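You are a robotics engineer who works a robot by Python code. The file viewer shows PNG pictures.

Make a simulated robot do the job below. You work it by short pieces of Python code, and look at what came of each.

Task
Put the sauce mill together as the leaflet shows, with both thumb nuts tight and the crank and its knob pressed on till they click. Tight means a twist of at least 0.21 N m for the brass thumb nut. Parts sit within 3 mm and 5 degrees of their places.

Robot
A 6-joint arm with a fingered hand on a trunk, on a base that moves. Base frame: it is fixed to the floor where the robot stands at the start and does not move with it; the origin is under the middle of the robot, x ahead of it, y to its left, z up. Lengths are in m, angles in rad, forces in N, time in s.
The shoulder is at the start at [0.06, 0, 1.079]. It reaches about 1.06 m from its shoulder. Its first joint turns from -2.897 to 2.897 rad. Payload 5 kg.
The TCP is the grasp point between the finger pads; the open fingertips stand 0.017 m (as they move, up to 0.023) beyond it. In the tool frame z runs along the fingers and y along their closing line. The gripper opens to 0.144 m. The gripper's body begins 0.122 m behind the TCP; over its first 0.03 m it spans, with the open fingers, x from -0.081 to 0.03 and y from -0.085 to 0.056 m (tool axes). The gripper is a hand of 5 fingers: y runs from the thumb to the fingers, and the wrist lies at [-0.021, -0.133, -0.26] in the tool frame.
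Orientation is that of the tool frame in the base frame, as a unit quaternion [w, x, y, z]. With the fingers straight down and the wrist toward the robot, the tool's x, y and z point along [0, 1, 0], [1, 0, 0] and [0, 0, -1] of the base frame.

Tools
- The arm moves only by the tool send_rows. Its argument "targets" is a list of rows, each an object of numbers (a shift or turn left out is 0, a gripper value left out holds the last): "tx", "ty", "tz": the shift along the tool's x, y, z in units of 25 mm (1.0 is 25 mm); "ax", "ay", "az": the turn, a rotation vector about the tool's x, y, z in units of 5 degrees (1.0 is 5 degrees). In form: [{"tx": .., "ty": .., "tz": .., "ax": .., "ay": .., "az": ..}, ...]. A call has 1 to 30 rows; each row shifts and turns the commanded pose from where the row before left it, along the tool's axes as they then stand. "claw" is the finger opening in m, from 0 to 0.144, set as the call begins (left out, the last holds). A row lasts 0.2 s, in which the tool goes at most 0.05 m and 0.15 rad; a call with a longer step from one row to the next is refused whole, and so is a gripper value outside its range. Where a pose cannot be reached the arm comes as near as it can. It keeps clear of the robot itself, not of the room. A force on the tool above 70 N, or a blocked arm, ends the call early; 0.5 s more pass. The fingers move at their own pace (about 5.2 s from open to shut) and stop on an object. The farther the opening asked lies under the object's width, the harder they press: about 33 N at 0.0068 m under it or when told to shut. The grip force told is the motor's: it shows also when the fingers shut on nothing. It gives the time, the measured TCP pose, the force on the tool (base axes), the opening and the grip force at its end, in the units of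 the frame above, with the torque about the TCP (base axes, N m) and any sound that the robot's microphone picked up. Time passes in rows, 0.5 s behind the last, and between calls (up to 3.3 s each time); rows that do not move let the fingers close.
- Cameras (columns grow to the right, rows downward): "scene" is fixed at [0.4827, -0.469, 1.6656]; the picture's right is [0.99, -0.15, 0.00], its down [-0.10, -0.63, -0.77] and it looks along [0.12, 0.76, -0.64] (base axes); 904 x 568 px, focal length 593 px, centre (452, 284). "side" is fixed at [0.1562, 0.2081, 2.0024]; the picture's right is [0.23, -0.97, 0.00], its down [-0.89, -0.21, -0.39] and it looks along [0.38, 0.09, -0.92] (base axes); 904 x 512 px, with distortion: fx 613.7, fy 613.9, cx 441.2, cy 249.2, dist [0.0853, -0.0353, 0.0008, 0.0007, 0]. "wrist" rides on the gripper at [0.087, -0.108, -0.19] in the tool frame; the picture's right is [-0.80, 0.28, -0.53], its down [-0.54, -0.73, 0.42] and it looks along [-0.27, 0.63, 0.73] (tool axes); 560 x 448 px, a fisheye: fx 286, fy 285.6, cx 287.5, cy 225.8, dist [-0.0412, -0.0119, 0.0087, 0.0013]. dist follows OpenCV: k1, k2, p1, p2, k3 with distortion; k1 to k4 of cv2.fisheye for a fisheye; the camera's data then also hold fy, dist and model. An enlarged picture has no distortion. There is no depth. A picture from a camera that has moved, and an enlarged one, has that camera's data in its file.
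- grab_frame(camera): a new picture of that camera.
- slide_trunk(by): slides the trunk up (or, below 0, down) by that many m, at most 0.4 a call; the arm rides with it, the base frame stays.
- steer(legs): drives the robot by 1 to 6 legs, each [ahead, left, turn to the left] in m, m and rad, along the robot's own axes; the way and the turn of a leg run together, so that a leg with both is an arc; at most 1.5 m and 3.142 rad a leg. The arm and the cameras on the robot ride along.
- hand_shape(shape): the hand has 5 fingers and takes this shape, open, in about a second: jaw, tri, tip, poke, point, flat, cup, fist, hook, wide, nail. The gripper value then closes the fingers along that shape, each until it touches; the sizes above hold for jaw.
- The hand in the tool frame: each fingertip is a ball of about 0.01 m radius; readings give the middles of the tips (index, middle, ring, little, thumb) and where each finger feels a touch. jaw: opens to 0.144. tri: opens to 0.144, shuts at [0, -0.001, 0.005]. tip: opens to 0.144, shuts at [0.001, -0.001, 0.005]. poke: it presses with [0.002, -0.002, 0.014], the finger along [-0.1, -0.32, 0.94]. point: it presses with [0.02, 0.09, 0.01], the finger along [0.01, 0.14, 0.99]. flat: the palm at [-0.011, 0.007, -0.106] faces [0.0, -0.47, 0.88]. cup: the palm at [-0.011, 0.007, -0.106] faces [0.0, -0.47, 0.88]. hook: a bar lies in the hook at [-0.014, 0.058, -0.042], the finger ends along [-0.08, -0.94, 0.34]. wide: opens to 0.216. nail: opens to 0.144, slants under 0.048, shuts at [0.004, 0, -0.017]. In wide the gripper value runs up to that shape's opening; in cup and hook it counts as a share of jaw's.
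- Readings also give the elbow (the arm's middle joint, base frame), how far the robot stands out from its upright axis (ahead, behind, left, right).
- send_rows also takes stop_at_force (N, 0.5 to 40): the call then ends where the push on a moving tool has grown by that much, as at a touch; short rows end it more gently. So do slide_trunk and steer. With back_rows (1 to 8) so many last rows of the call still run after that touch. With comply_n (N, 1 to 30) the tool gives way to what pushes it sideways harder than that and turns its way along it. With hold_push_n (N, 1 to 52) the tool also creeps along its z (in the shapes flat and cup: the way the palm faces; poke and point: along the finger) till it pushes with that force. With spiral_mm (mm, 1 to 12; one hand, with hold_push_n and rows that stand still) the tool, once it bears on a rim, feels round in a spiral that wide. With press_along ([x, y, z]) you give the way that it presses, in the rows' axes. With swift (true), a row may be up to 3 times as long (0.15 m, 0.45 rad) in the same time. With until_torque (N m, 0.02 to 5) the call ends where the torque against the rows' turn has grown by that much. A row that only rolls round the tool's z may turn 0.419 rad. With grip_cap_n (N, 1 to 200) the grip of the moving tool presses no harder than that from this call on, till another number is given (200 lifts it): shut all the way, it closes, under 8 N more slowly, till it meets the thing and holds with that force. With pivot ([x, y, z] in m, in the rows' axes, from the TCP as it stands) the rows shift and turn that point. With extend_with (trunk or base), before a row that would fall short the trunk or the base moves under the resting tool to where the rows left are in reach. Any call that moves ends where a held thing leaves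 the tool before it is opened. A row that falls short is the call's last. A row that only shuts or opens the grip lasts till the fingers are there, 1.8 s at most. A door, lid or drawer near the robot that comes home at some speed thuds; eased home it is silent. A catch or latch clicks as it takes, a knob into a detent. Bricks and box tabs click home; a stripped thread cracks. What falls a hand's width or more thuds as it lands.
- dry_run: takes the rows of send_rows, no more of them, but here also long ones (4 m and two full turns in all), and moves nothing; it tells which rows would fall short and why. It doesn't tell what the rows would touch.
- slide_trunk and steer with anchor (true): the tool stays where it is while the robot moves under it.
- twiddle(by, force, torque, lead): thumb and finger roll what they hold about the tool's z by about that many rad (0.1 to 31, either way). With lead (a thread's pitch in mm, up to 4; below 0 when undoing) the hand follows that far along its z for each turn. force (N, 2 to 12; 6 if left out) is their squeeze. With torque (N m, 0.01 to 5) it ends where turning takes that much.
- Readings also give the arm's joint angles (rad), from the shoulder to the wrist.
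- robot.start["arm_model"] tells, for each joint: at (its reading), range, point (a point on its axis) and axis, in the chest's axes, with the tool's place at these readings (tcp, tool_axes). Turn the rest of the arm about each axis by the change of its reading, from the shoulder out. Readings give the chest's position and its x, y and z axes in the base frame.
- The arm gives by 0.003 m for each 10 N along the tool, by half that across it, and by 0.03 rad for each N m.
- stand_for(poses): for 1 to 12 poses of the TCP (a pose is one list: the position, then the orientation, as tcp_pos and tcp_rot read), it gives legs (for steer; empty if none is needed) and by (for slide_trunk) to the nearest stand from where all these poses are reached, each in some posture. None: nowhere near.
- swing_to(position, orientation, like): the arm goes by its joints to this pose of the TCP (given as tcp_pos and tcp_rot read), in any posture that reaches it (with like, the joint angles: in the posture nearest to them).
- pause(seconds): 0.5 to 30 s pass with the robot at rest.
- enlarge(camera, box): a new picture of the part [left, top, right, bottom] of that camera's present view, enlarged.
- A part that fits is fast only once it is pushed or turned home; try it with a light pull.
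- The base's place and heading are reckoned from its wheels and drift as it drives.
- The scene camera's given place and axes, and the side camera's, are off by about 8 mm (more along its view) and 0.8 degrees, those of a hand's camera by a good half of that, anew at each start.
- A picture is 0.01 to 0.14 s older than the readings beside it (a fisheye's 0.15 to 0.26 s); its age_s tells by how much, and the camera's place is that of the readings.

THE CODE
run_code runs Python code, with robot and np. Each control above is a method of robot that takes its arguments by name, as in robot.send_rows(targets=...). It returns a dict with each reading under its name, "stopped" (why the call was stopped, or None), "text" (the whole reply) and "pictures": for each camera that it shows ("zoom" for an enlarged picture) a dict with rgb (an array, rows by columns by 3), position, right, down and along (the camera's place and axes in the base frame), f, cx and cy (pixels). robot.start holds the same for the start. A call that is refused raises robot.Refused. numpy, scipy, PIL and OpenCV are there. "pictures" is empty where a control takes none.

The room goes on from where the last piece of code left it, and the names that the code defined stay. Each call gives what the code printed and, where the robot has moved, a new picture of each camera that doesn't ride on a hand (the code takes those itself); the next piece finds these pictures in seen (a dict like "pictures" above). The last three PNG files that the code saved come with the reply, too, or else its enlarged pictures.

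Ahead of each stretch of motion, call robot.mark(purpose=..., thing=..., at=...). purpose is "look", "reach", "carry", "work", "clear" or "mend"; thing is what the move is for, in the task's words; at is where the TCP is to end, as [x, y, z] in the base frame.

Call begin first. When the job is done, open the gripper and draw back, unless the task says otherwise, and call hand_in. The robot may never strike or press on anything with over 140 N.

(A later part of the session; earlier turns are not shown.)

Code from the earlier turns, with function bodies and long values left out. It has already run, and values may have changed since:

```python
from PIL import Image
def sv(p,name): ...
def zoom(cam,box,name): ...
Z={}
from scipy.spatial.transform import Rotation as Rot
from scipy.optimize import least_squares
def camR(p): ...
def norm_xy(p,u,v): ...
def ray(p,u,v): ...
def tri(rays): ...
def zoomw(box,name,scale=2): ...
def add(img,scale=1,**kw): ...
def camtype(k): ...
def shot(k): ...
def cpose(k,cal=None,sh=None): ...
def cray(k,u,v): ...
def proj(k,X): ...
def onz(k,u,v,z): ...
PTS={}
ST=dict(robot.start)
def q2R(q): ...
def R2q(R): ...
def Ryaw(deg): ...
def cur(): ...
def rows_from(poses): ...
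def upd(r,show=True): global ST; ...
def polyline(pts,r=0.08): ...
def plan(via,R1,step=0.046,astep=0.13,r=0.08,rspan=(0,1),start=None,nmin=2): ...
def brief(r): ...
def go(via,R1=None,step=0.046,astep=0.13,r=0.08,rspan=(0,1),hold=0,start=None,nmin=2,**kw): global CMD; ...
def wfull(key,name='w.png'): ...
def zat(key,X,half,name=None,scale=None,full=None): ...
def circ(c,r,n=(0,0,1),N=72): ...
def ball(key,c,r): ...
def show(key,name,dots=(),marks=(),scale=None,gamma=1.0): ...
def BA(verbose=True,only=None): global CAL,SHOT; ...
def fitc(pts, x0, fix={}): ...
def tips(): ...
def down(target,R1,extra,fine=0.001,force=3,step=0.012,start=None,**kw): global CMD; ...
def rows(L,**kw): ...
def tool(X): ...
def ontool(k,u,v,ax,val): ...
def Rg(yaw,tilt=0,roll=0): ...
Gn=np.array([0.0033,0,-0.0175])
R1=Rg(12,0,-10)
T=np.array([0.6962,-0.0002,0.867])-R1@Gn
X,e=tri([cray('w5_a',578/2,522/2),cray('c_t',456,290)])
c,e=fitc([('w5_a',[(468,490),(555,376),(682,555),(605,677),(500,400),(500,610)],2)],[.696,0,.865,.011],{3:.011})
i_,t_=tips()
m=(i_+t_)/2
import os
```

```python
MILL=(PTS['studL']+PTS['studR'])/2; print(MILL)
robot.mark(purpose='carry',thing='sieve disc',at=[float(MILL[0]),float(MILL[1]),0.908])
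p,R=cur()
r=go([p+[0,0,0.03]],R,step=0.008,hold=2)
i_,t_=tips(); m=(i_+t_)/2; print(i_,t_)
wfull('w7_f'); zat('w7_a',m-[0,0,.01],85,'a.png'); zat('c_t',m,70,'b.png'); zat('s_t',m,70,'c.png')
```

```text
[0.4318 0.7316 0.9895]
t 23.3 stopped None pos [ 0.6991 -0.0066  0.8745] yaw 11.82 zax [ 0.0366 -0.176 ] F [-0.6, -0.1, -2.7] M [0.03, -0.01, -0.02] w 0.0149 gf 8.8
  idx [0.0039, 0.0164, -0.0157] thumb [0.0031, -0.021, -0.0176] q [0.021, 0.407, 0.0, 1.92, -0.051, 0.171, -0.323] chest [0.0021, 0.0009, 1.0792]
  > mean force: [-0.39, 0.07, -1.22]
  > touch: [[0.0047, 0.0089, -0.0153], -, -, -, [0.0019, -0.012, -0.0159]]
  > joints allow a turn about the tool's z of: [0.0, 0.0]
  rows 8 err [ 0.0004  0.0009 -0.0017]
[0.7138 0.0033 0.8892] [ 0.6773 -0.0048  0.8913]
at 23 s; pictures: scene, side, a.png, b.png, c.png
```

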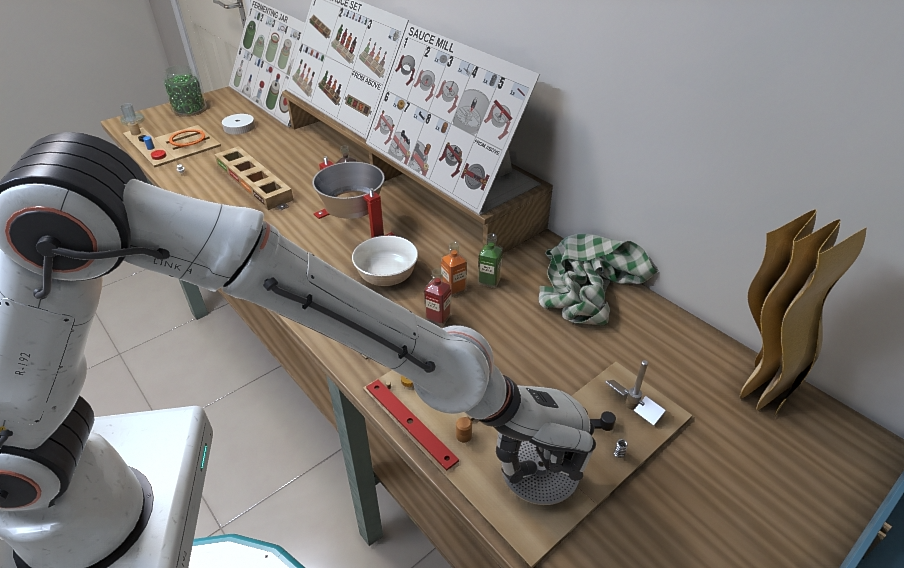

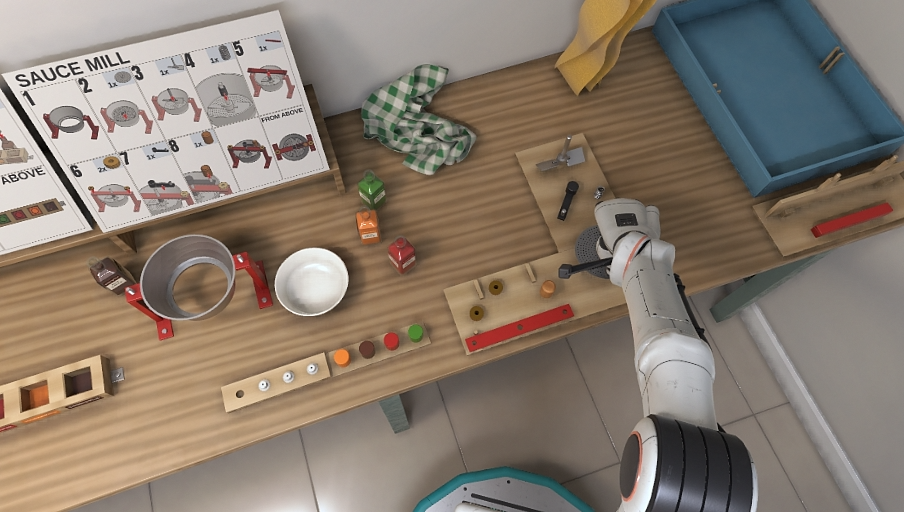

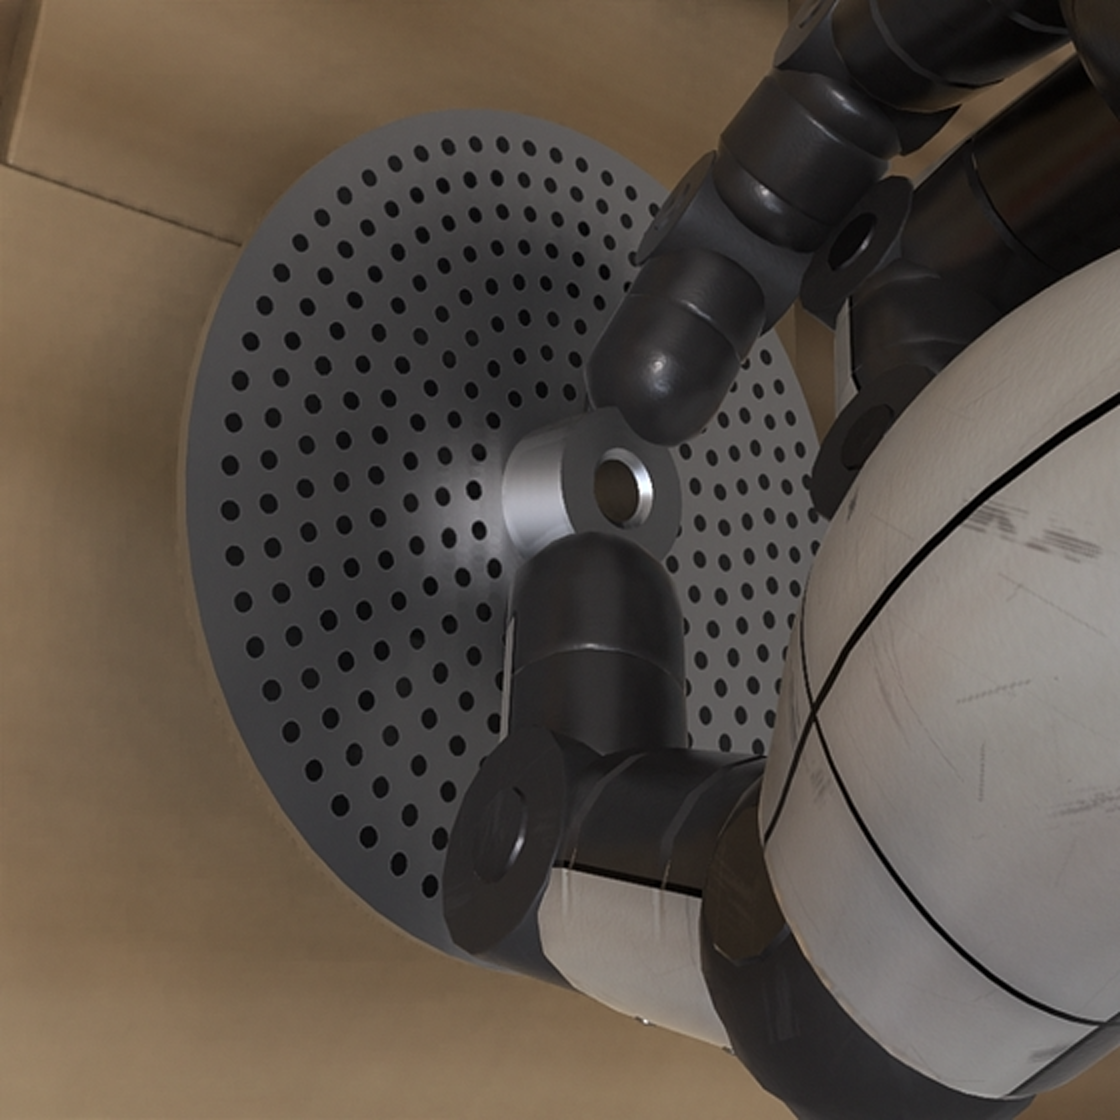

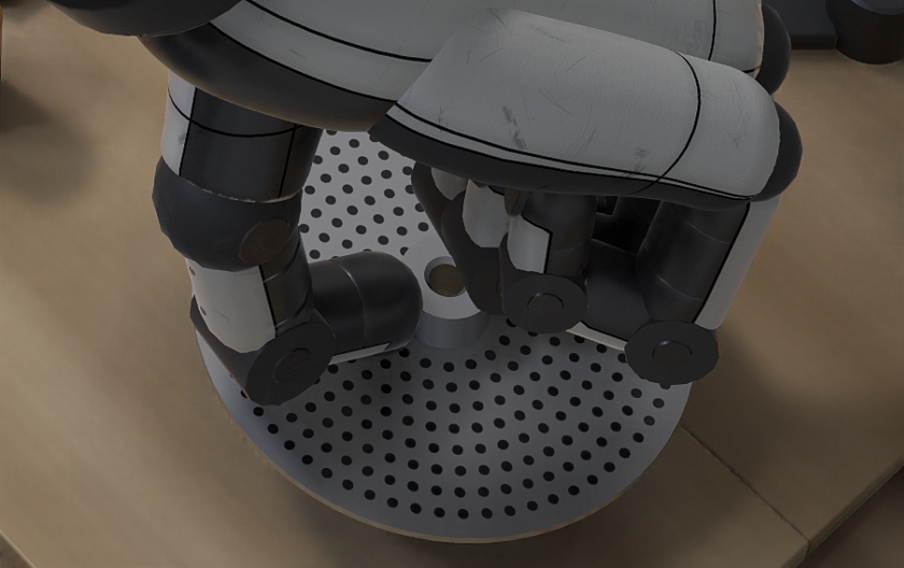

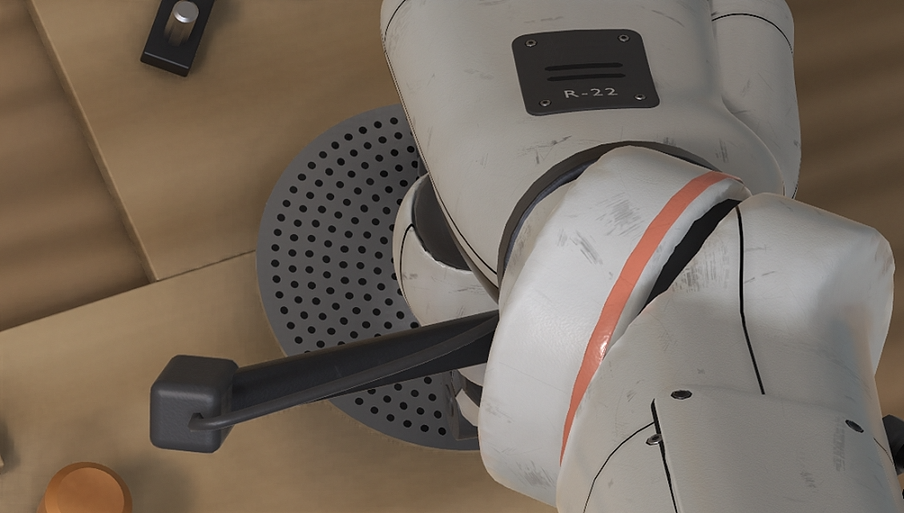

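```python
def fit3(items,c0):
    # items: (key,[(u,v)..],scale,radius,height along axis); returns centre, normal
    def res(x):
        c=x[:3]; n=np.array([x[3],x[4],1]); n/=np.linalg.norm(n); out=[]
        for k,L,s,r,h in items:
            cc=c+n*h
            for u,v in L:
                o,d=cray(k,u/s,v/s); P=o+d*((cc-o)@n)/(d@n)
                if r==0: out+=list(np.cross(cc-o,d))
                else: out.append(np.linalg.norm(P-cc)-r)
        return out
    s=least_squares(res,np.r_[c0,0,0],x_scale=0.001); return s.x[:3],np.degrees(s.x[3:]),np.abs(s.fun).max()
c,t,e=fit3([('w7_a',[(186,480),(480,109),(240,246),(400,918),(250,755),(808,430)],2,.058,-.012),('c_t',[(470,538),(689,400),(240,430),(620,492)],1,.058,-.012),('s_t',[(256,260),(380,106),(460,449)],1,.058,-.012),('w7_a',[(624,487)],2,0,0),('c_t',[(446,276)],1,0,0)],m)
print(c,t,e,tool(c))
X,e=tri([cray('w6_a',550/2,523/2)]+[(np.array([0.6962,0.0002,0]),np.array([0,0,1.]))]); print(X)
print(norm_xy(Z['w6_a'],550/2,523/2),norm_xy(Z['w7_a'],624/2,487/2))
AM=robot.start['arm_model']; JI=[0,1,3,4,5,6]
def fk(q):
    R=np.eye(3); t=np.zeros(3)
    for j in JI:
        a=np.array(AM['axis'][j]);a=a/np.linalg.norm(a); pt=np.array(AM['point'][j]); Rj=Rot.from_rotvec(a*(q[j]-AM['at'][j])).as_matrix()
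        t=t+R@(pt-Rj@pt); R=R@Rj
    return R@np.array(AM['tcp'])+t, R@np.array(AM['tool_axes']).T
def ik(p,R,q0,dz=0):
    ch=np.array(ST['chest position'])+[0,0,dz]; q0=np.array(q0,float)
    def res(x):
        q=q0.copy(); q[JI]=x; a,B=fk(q); return np.r_[a+ch-p,0.2*Rot.from_matrix(B.T@R).as_rotvec(),1e-4*(x-q0[JI])]
    lo,hi=np.array([AM['range'][j] for j in JI]).T
    s=least_squares(res,np.clip(q0[JI],lo+1e-6,hi-1e-6),bounds=(lo,hi)); q=q0.copy(); q[JI]=s.x; return q,np.linalg.norm(s.fun[:6])
def simpath(P,q=None,dz=0,every=2):
    q=ST['joint angles'] if q is None else q
    for i,(p,R) in enumerate(P):
        q,e=ik(p,R,q,dz)
        if i%every==0 or i==len(P)-1: print(i,p.round(3),q[JI].round(2),round(e,4))
    return q
print(fk(ST['joint angles'])[0]+ST['chest position'],cur()[0])
for n,a,b in [('red',(400,242),(436,274)),('orange',(366,210),(454,243)),('green',(368,175),(492,235))]: print(n,tri([cray('s_full',*a),cray('c_full',*b)]))
```

```text
[ 0.6947 -0.0005  0.8927] [ 0.84   -0.0265] 0.0009885010312986192 [ 0.0035 -0.0031 -0.0191]
[ 0.6958 -0.0003  0.8627]
[0.0257 0.2134] [0.0243 0.2143]
[ 0.6987 -0.0066  0.8761] [ 0.6991 -0.0066  0.8745]
red (array([0.5882, 0.386 , 0.9557]), [np.float64(0.00069927393870843), np.float64(0.0006992739387082666)])
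orange (array([0.6338, 0.4638, 0.9658]), [np.float64(0.00010087301711110605), np.float64(0.00010087301711103344)])
green (array([0.7125, 0.4827, 0.9618]), [np.float64(0.0023270044933218926), np.float64(0.002327004493321736)])
at 23 s; pictures: none, as the robot has not moved
```

```python
H=np.array([0.0035,-0.0028,-0.0185])
R1=Rg(52,0,-10); off=R1@H; p,R=cur()
T=np.array([MILL[0],MILL[1],1.02])-off
via=[[0.67,0.04,1.04],[T[0],T[1],1.05],T]
P=plan(via,R1,step=0.042,r=[0.12,0.05],rspan=(0.1,0.95)); print(len(P)); q=simpath(P,every=4)
print(robot.dry_run(targets=rows_from(P))['text'].splitlines()[0])
r=go(via,R1,step=0.042,r=[0.12,0.05],rspan=(0.1,0.95),hold=1)
wfull('w8_f')
```

```text
27
0 [ 0.699 -0.007  0.874] [ 0.02  0.41  1.92 -0.08  0.17 -0.29] 0.0
4 [0.685 0.017 0.952] [-0.03  0.26  1.92 -0.21  0.35 -0.23] 0.0
8 [0.638 0.137 1.041] [-0.25  0.07  1.91 -0.32  0.58 -0.18] 0.0
12 [0.585 0.292 1.044] [-0.56  0.1   1.87 -0.52  0.64  0.08] 0.0
16 [0.533 0.448 1.046] [-0.83  0.24  1.68 -0.62  0.74  0.21] 0.0
20 [0.481 0.604 1.048] [-1.04  0.49  1.33 -0.65  0.88  0.18] 0.0
24 [0.439 0.728 1.027] [-1.16  0.81  0.88 -0.65  1.03  0.08] 0.0
26 [0.439 0.73  1.002] [-1.16  0.82  0.92 -0.66  0.97  0.12] 0.0
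every row is in reach
t 28.9 stopped None pos [0.4375 0.7291 1.006 ] yaw 52.04 zax [ 0.1364 -0.1059] F [0.3, 0.4, -0.6] M [0.0, -0.03, 0.0] w 0.0146 gf 9.0
  idx [0.0043, 0.0157, -0.016] thumb [0.0041, -0.0211, -0.017] q [-1.162, 0.805, 0.0, 0.932, -0.654, 0.974, 0.12] chest [0.0024, 0.0029, 1.0785]
  > touch: [[0.0047, 0.009, -0.0152], -, -, -, [0.0041, -0.0134, -0.0143]]
  > joints allow a turn about the tool's z of: [0.698, -0.873]
  rows 27 err [-0.0013 -0.0006  0.0036]
at 29 s; pictures: scene, side, w.png
```

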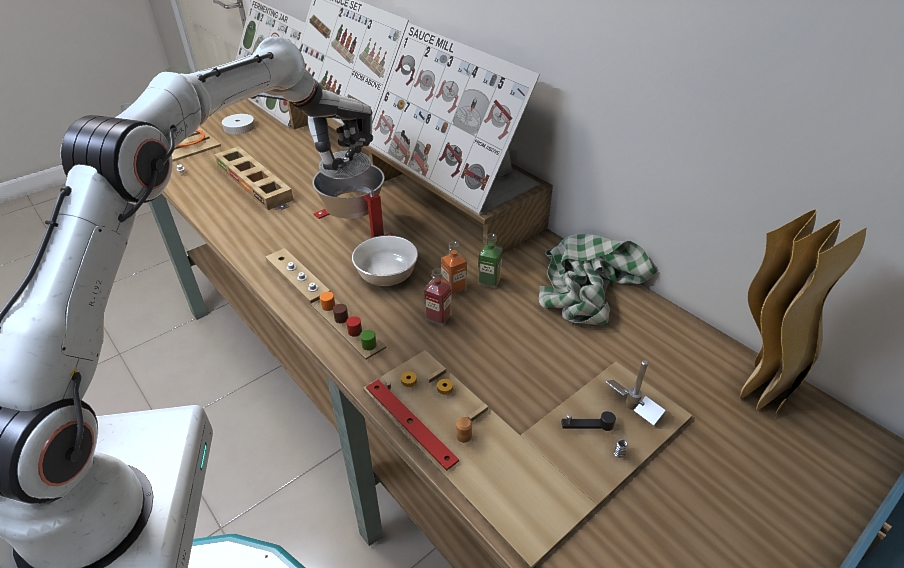

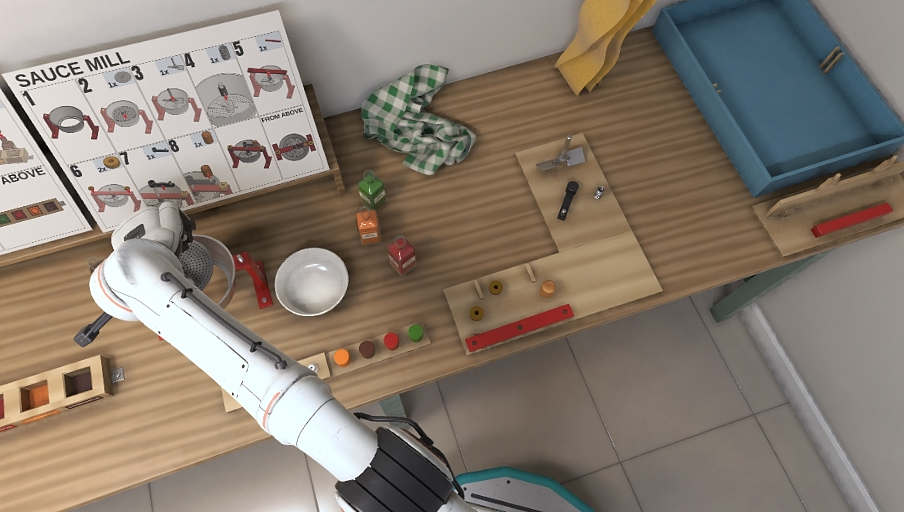

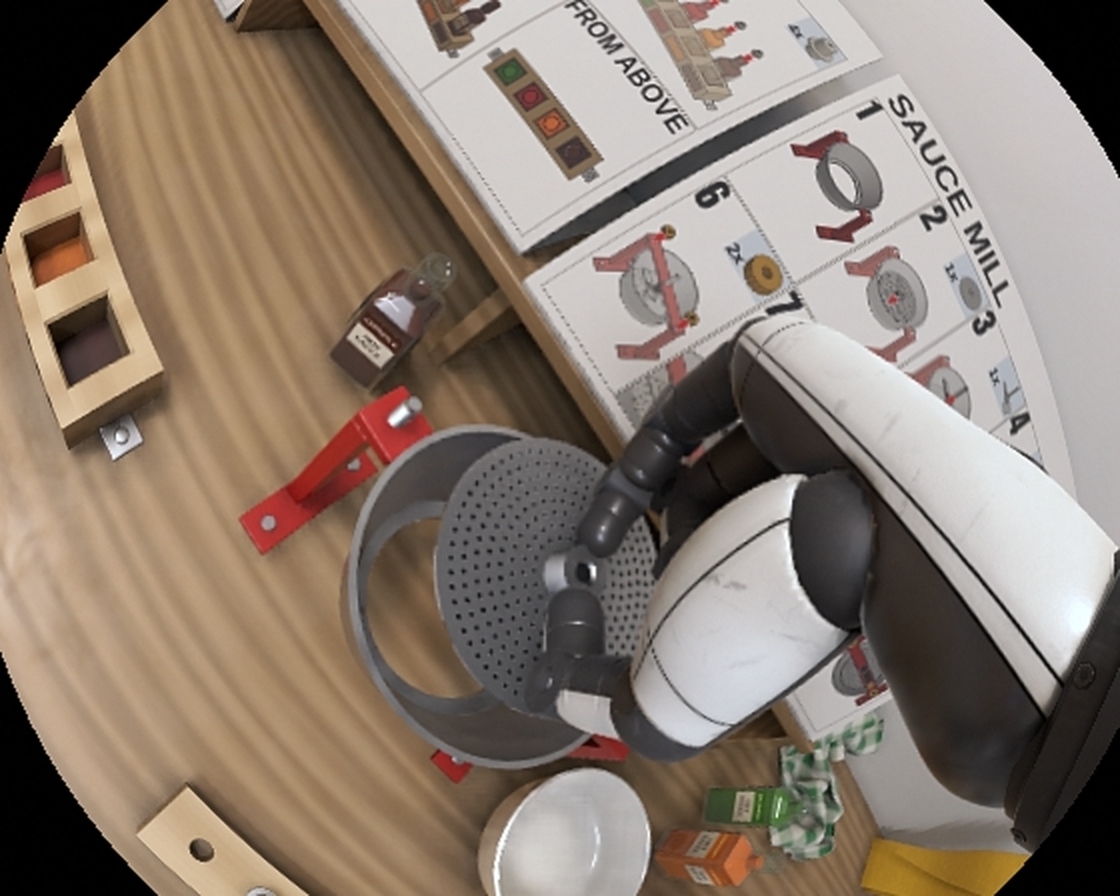

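```python
Z['w8_a']=zoomw([115,130,275,285],'a.png')
Z['w8_b']=zoomw([165,205,335,390],'b.png')
Z['w8_c']=zoomw([425,25,470,65],'x.png')
Z['w8_d']=zoomw([65,388,140,447],'y.png')
Image.fromarray(np.hstack([Z['w8_c']['rgb'],Z['w8_d']['rgb']])).save('c.png'); os.remove('x.png'); os.remove('y.png')
```

```text
at 29 s; pictures: a.png, b.png, c.png
```

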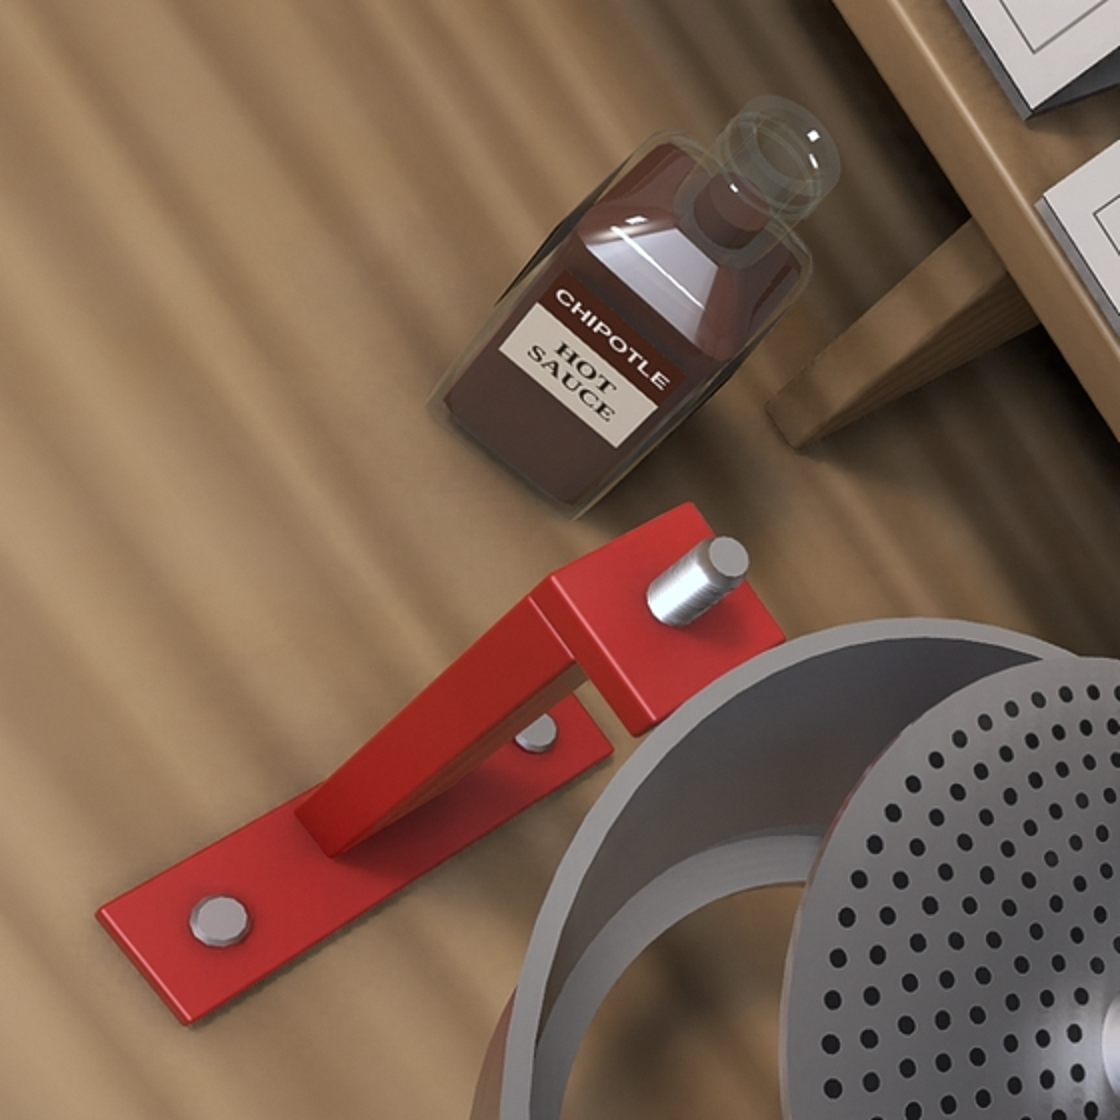

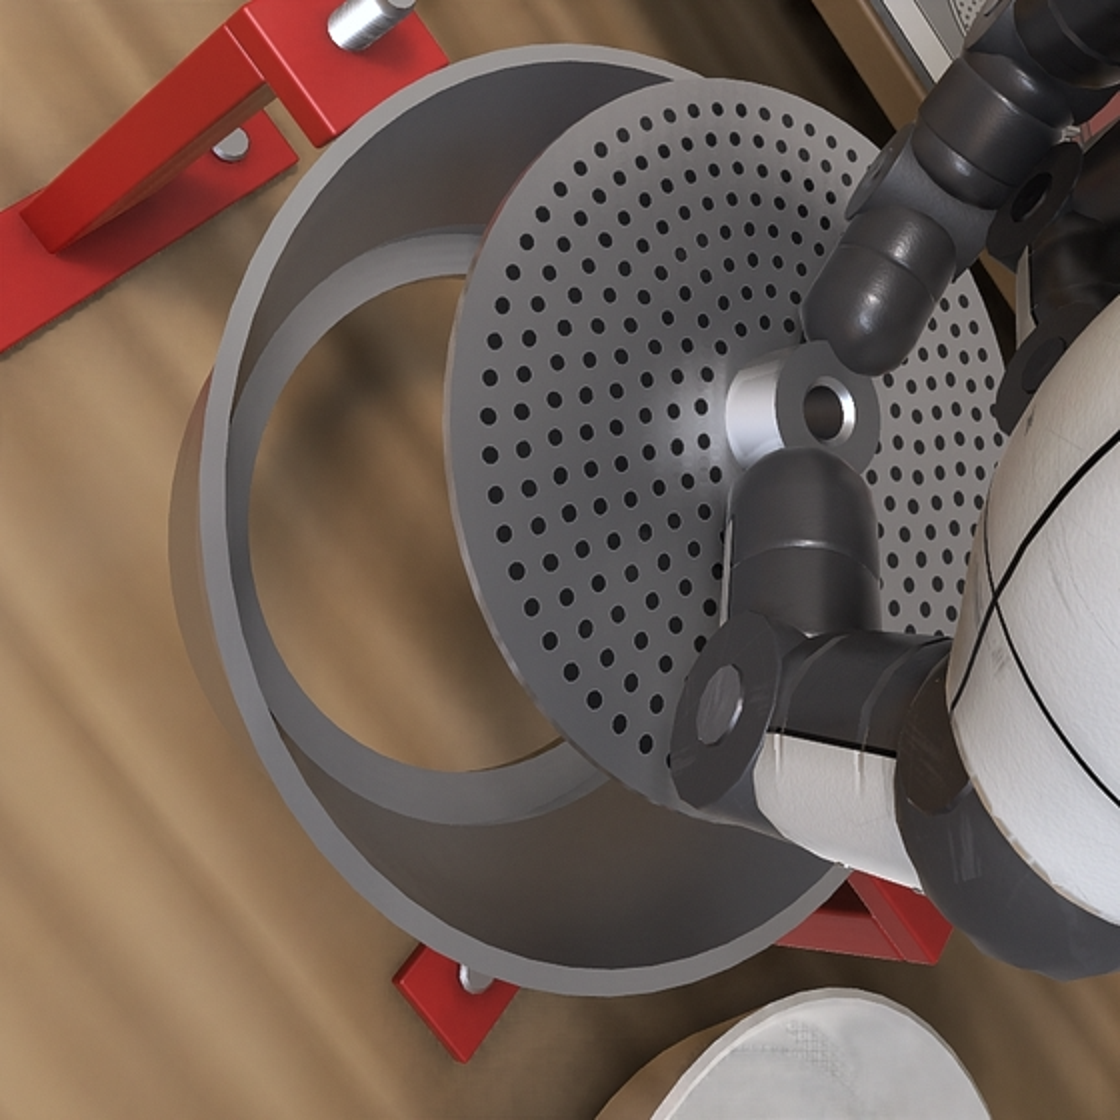

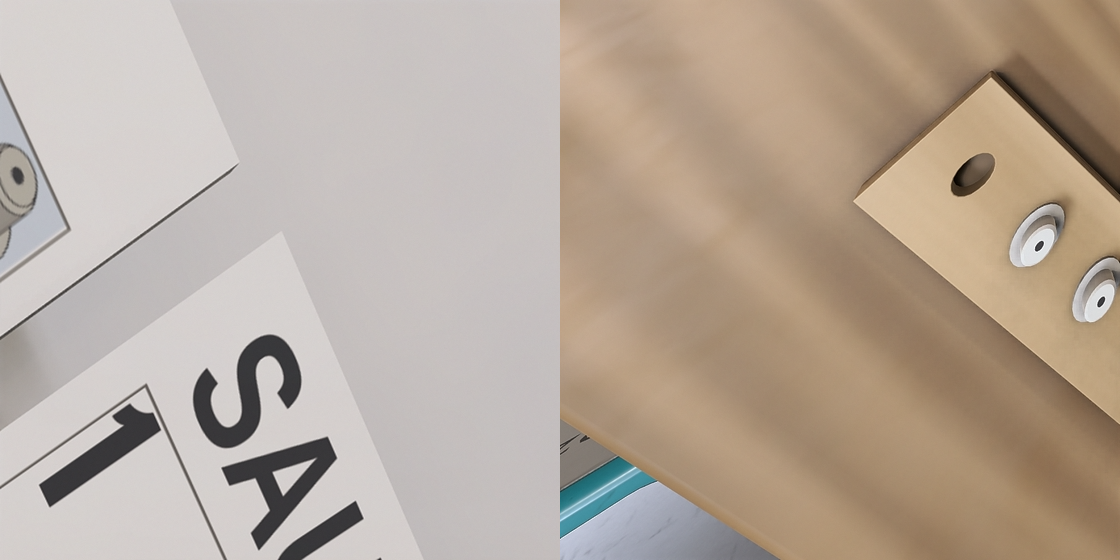

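```python
zat('c_t8',cur()[0],55,'a.png'); zat('s_t8',cur()[0],90,'b.png')
```

```text
at 29 s; pictures: a.png, b.png
```

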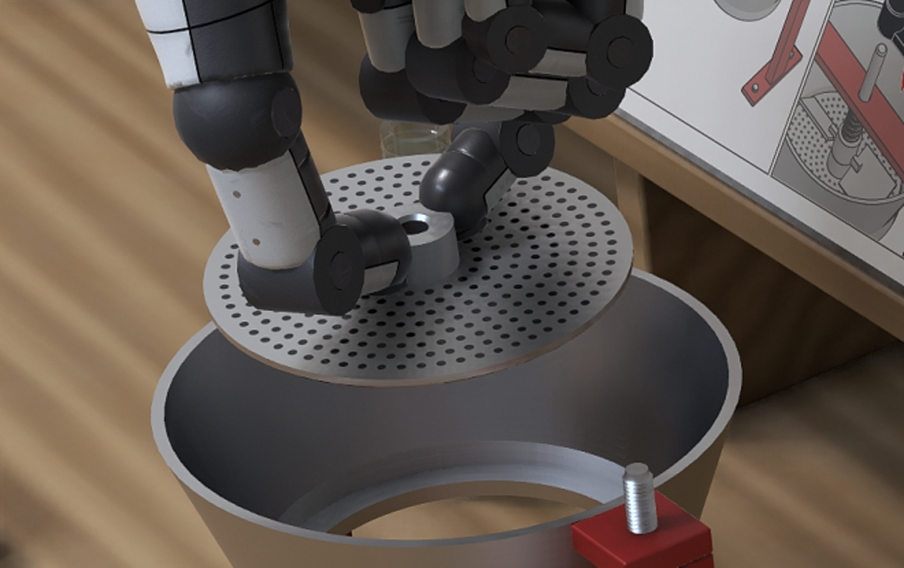

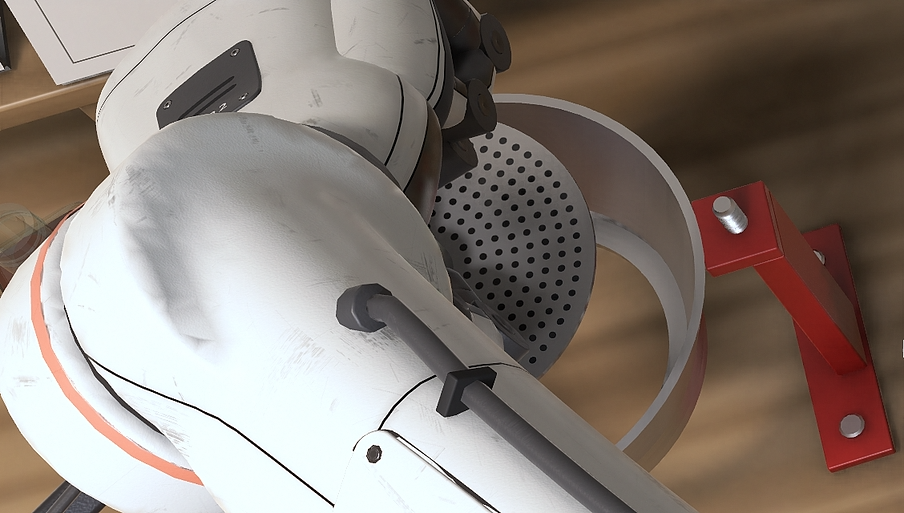

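```python
add('w8_a',2,studL=(729,556),boltLF=(219,920),lf4=(1045,194))
add('w8_c',lf1=(282,232))
add('w8_d',phole=(973-560,174),p1=(1039.5-560,246),p2=(1101-560,302),pb1=(991-560,77),pb2=(854-560,201))
add('s_mill2',studL=(126,317),studR=(707,144)); add('c_mill2',studL=(245,17),studR=(635,289),boltLF=(204,487))
add('w8_b',2,hub8=(829,410)); add('c_t8',hub8=(417,223))
BA(only=['hub8','studL','studR','shaft_top','b_j1'])
MILL=(PTS['studL']+PTS['studR'])/2
RIM=[('s_mill',[(200,245),(425,40),(594,195),(372,404)],1),('c_mill',[(238,212),(460,96),(647,185),(410,303)],1),('w8_b',[(199,490),(565,44),(610,996),(330,885),(290,195),(800,926)],2)]
print('mill',MILL,'rim',fitc(RIM,[.43,.729,.97,.075]))
print('ledge',fitc([('s_mill',[(333,280),(460,160),(563,250),(420,374)],1),('c_mill',[(370,287),(480,258),(545,270)],1),('w8_b',[(248,520),(455,274),(465,772)],2)],[.43,.729,.91,.05]))
c,t,e=fit3([('w8_b',[(452,410),(715,78),(550,143),(1003,365),(500,650),(600,765)],2,.058,-.012),('c_t8',[(204,285),(633,245),(380,380),(400,156),(540,350)],1,.058,-.012),('s_t8',[(594,240),(510,128)],1,.058,-.012),('w8_b',[(829,410)],2,0,0),('c_t8',[(417,223)],1,0,0)],PTS['hub8'])
print(c,t,e,tool(c))
```

```text
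rms 0.5937290792143388
{'side': array([ 0.0015, -0.0005, -0.0013,  0.    ,  0.0029,  0.004 ]), 'scene': array([ 0.0075, -0.0002, -0.0008, -0.0097, -0.0019, -0.0012]), 'wrist': array([-0.0015, -0.0048,  0.0003,  0.0046,  0.0029, -0.0081])}
{'w0': array([-0.0003, -0.0003, -0.0003,  0.0012, -0.0008,  0.001 ]), 'w1': array([ 0.0001,  0.0003,  0.0017, -0.0007,  0.0005, -0.0017]), 'w2': array([ 0.0004, -0.    , -0.0009, -0.0005,  0.0008, -0.0003]), 'w8': array([-0.0002, -0.    ,  0.0001,  0.0004, -0.0003,  0.0003])}
big lf1 c_leaf [-0.1605  2.9537]
big hub8 c_t8 [-1.2413  2.2307]
prior idx1 [0.0004 0.0001 0.0002]
prior th1 [-0.0008 -0.0007 -0.0006]
prior idx2 [0.0001 0.0001 0.0001]
prior th2 [-0.0006  0.0004  0.0001]
shaft_top [0.8885 0.114  0.9576] [0.0009 0.0006 0.001 ]
studL [0.3837 0.8111 0.9898] [0.0011 0.0009 0.0012]
studR [0.4832 0.6508 0.9899] [0.001  0.0008 0.0012]
b_j1 [ 0.7695 -0.0535  0.8496] [0.0008 0.0005 0.0011]
hub8 [0.4302 0.7329 1.0216] [0.0011 0.0008 0.0012]
mill [0.4334 0.7309 0.9898] rim (array([0.4333, 0.7308, 0.972 , 0.081 ]), np.float64(0.0014992106296941171))
ledge (array([0.4338, 0.7314, 0.9116, 0.0499]), np.float64(0.00044972163136221266))
[0.4296 0.7327 1.022 ] [-1.2907 -2.2684] 0.0010187580311195668 [ 0.0056 -0.002  -0.0172]
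at 29 s; pictures: none, as the robot has not moved
```

```python
p,R=cur()
T=p+[0.0033,-0.0023,-0.087]
r=down(T,R,0.0135,fine=0.0015,force=3.5,step=0.012)
i_,t_=tips(); m=(i_+t_)/2
wfull('w9_f'); zat('w9_a',m-[0,0,.01],95,'a.png'); zat('c_t9',m+[0,0,.04],55,'b.png'); zat('s_t9',m,90,'c.png')
```

```text
t 34.7 stopped stopped in row 19: the force on the tool changed by as much as was asked; the commanded pose now lies on the row's line, as far along as the tool got pos [0.4399 0.7287 0.9086] yaw 51.97 zax [ 0.1388 -0.0985] F [-0.5, -2.2, -1.3] M [0.04, -0.05, -0.01] w 0.0146 gf 9.1
  idx [0.0043, 0.0157, -0.016] thumb [0.0029, -0.0213, -0.0174] q [-1.159, 0.859, 0.0, 1.075, -0.684, 0.752, 0.309] chest [0.0024, 0.0028, 1.0785]
  > touch: [[0.0058, 0.0083, -0.016], -, -, -, [0.0034, -0.0128, -0.0166]]
  > joints allow a turn about the tool's z of: [0.873, -1.047]
  > stopped in row 19: the force on the tool changed by as much as was asked; the commanded pose now lies on the row's line, as far along as the tool got
  rows 21 rel target [-0.0009  0.0019 -0.0104] tips [0.444  0.7453 0.9238] [0.4221 0.7154 0.9251]
at 35 s; pictures: scene, side, a.png, b.png, c.png
```

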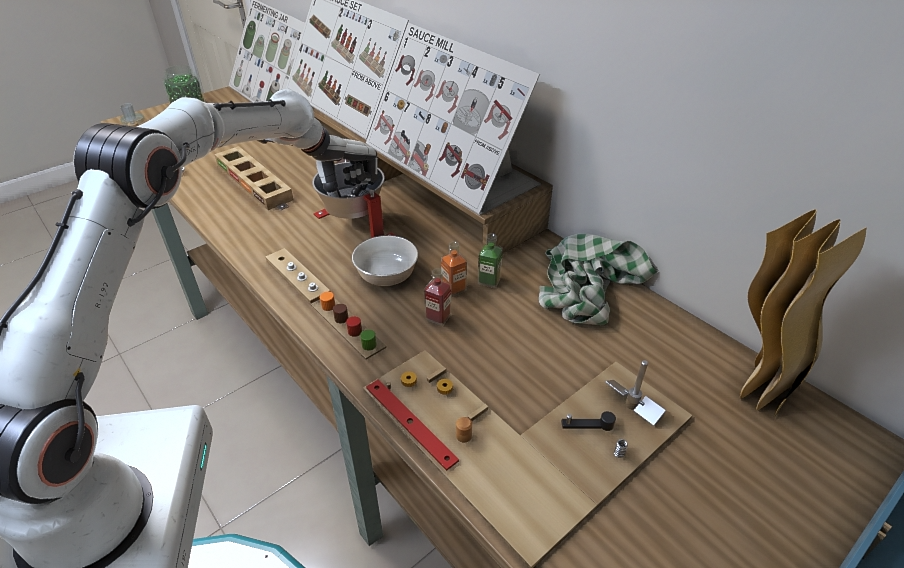

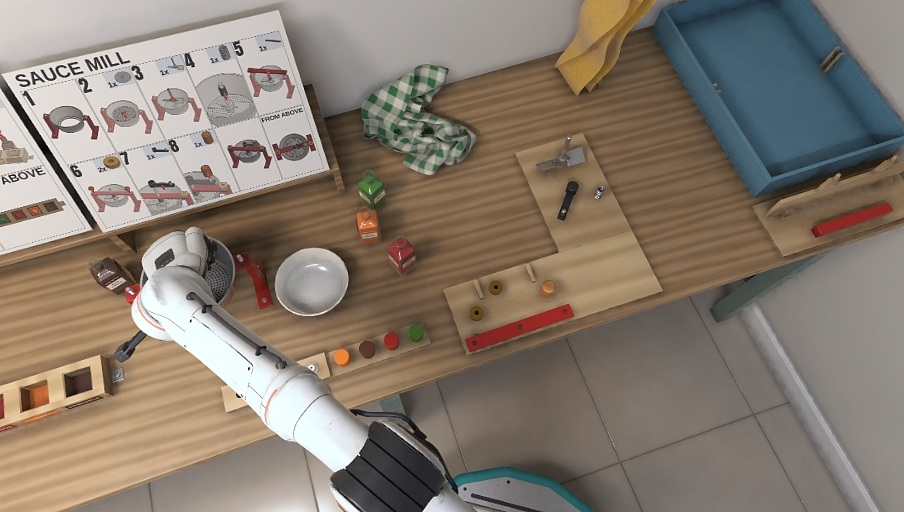

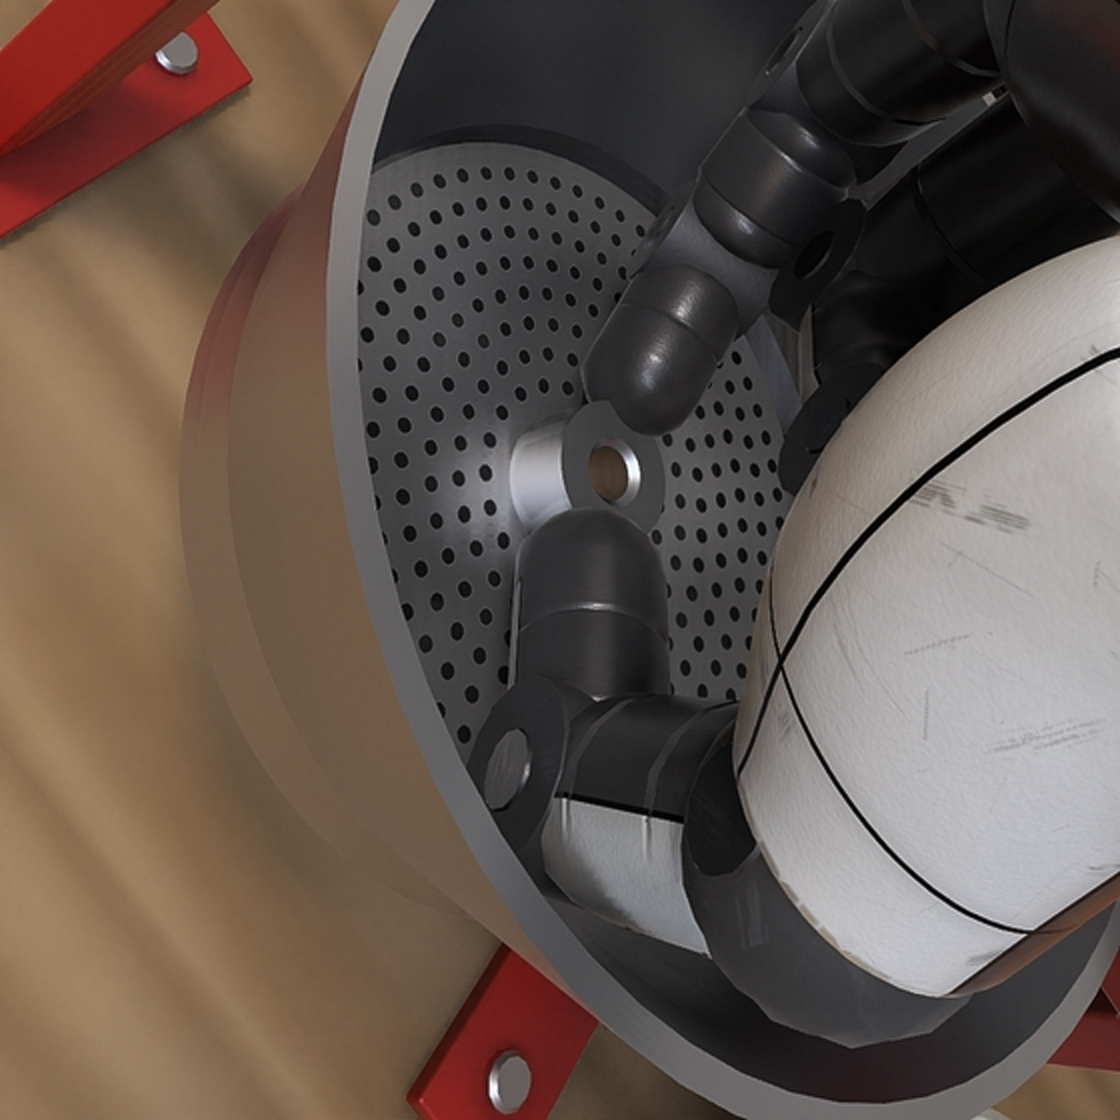

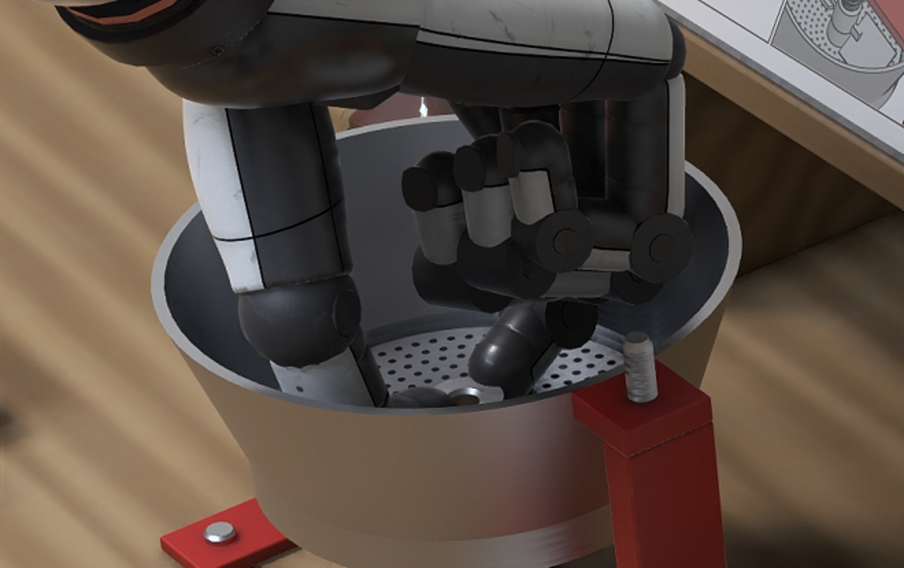

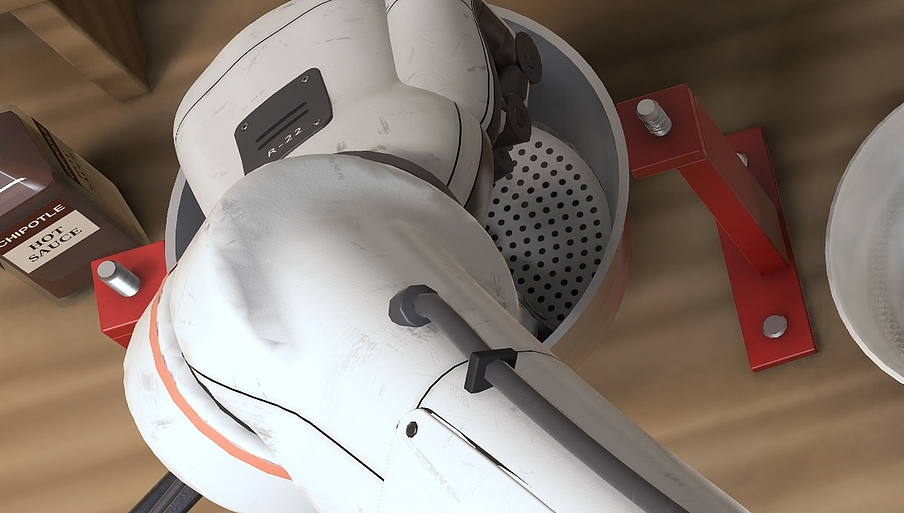

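```python
c,t,e=fit3([('w9_a',[(480,141),(380,166),(600,180),(765,370)],2,.058,-.012),('c_t9',[(470,328),(380,345),(600,345)],1,.058,-.012),('s_t9',[(560,143),(609,215)],1,.058,-.012),('w9_a',[(614,472)],2,0,0),('c_t9',[(465,396)],1,0,0)],[.433,.731,.926])
print(c,t,e,tool(c))
A,_=tri([cray('w1_a',666/2,608/2),cray('c_rot',526,286),cray('s_rot',421,201)]);B,_=tri([cray('w1_a',836/2,680/2),cray('c_rot',626,361),cray('s_rot',502,178)])
C,_=tri([cray('w1_a',877/2,530/2),cray('c_rot',686,287),cray('s_rot',486,109)])
A2,_=tri([cray('w1_a',357/2,368/2),cray('c_rot',418,127),cray('s_rot',262,186)]);B2,_=tri([cray('w1_a',380/2,408/2),cray('c_rot',377,135),cray('s_rot',291,220)])
print(A,B,C,A2,B2); d=(B+C)/2-(A2+B2)/2; print('blade dir',np.degrees(np.arctan2(d[1],d[0])),np.degrees(np.arctan2(*(B-A)[1::-1])))
d=PTS['studR']-PTS['studL']; print('stud dir',np.degrees(np.arctan2(d[1],d[0])),np.linalg.norm(d))
d=PTS['barh3']-PTS['barh1']; print('bar dir',np.degrees(np.arctan2(d[1],d[0])),np.linalg.norm(d))
d=PTS['crank_pin']-PTS['crank_hub']; print('crank dir',np.degrees(np.arctan2(d[1],d[0])),np.linalg.norm(d))
p,R=cur(); R1=Rg(30); T=PTS['shaft_top']-[0,0,.012]-R1@Gn
via=[p+[0,0,.125],[T[0],T[1],1.035],T]
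P=plan(via,R1,r=[0.06,0.06],rspan=(0.12,0.9)); print(len(P)); q=simpath(P,every=4)
```

```text
[0.4323 0.7313 0.9269] [-0.3563  0.7073] 0.0006598681810358817 [ 0.0044 -0.0024 -0.0193]
[0.8845 0.096  0.8586] [0.9043 0.0629 0.8589] [0.9267 0.0767 0.8753] [0.8744 0.1654 0.8585] [0.8511 0.151  0.8752]
blade dir -59.159223541101426 -59.049837207867704
stud dir -58.17198189441045 0.18863762664441702
bar dir -57.478855207468854 0.18754621296428853
crank dir 171.11574050822048 0.06384447392479471
26
0 [0.44  0.729 0.909] [-1.16  0.86  1.08 -0.69  0.75  0.31] 0.0
4 [0.442 0.726 0.999] [-1.16  0.79  0.98 -0.65  0.93  0.14] 0.0
8 [0.54  0.592 1.034] [-0.93  0.55  1.29 -0.48  0.79  0.01] 0.0
12 [0.646 0.446 1.034] [-0.63  0.46  1.41 -0.21  0.7  -0.3 ] 0.0
16 [0.753 0.299 1.035] [-0.34  0.54  1.29  0.02  0.79 -0.65] 0.0
20 [0.86  0.153 1.035] [-0.09  0.81  0.85  0.05  1.06 -0.87] 0.0
24 [0.89  0.111 0.937] [-0.03  0.97  0.81  0.15  0.95 -0.94] 0.0
25 [0.89  0.111 0.928] [-0.03  0.98  0.82  0.16  0.93 -0.94] 0.0
at 35 s; pictures: none, as the robot has not moved
```

```python
def F(v): return [float(x) for x in v]
def clear(dz,claw,thing,wait=2,step=0.03,shift=(0,0)):
    p,R=cur(); T=p+[shift[0],shift[1],dz]
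    robot.mark(purpose='clear',thing=thing,at=F(T))
    return rows([{'tx':0.}]*wait+rows_from(plan([T],R,step=step)),claw=claw)
r=clear(0.085,0.027,'sieve disc')
wfull('w10_f'); zat('w10_a',[.4334,.7309,.927],80,'a.png'); zat('c_t10',[.4334,.7309,.95],45,'b.png')
p,R=cur(); R1=Rg(30); T=PTS['shaft_top']-[0,0,.012]-R1@Gn
assert r['stopped'] is None and r['grip_force']<1
robot.mark(purpose='reach',thing='rotor',at=F(T))
r=go([p+[0,0,.045],[T[0],T[1],1.03],T],R1,r=[0.04,0.05],rspan=(0.05,0.9),hold=1,claw=0.034)
Z['s_d']=zoom('side',[135,230,245,325],'c.png'); Z['c_d']=zoom('scene',[305,155,395,222],'b.png')
```

```text
t 37.7 stopped None pos [0.4397 0.7292 0.9944] yaw 52.05 zax [ 0.137 -0.104] F [0.1, 0.6, 0.3] M [0.0, -0.01, 0.04] w 0.027 gf 0.1
  idx [0.003, 0.0231, -0.0162] thumb [0.0028, -0.025, -0.0183] q [-1.159, 0.805, 0.0, 0.96, -0.651, 0.935, 0.143] chest [0.0024, 0.0029, 1.0785]
  > joints allow a turn about the tool's z of: [0.698, -0.873]
t 43.1 stopped None pos [0.891  0.1103 0.9289] yaw 30.00 zax [0.0003 0.0045] F [-0.1, -0.1, 1.5] M [-0.02, 0.01, -0.01] w 0.0318 gf 0.1
  idx [0.0036, 0.0285, -0.0156] thumb [0.0025, -0.0283, -0.0176] q [-0.033, 0.972, 0.0, 0.829, 0.168, 0.927, -0.946] chest [0.0036, 0.0008, 1.0798]
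  > joints allow a turn about the tool's z of: [1.396, -0.349]
  rows 25 err [ 0.0008 -0.0008  0.0008]
at 43 s; pictures: scene, side, a.png, c.png, b.png
```

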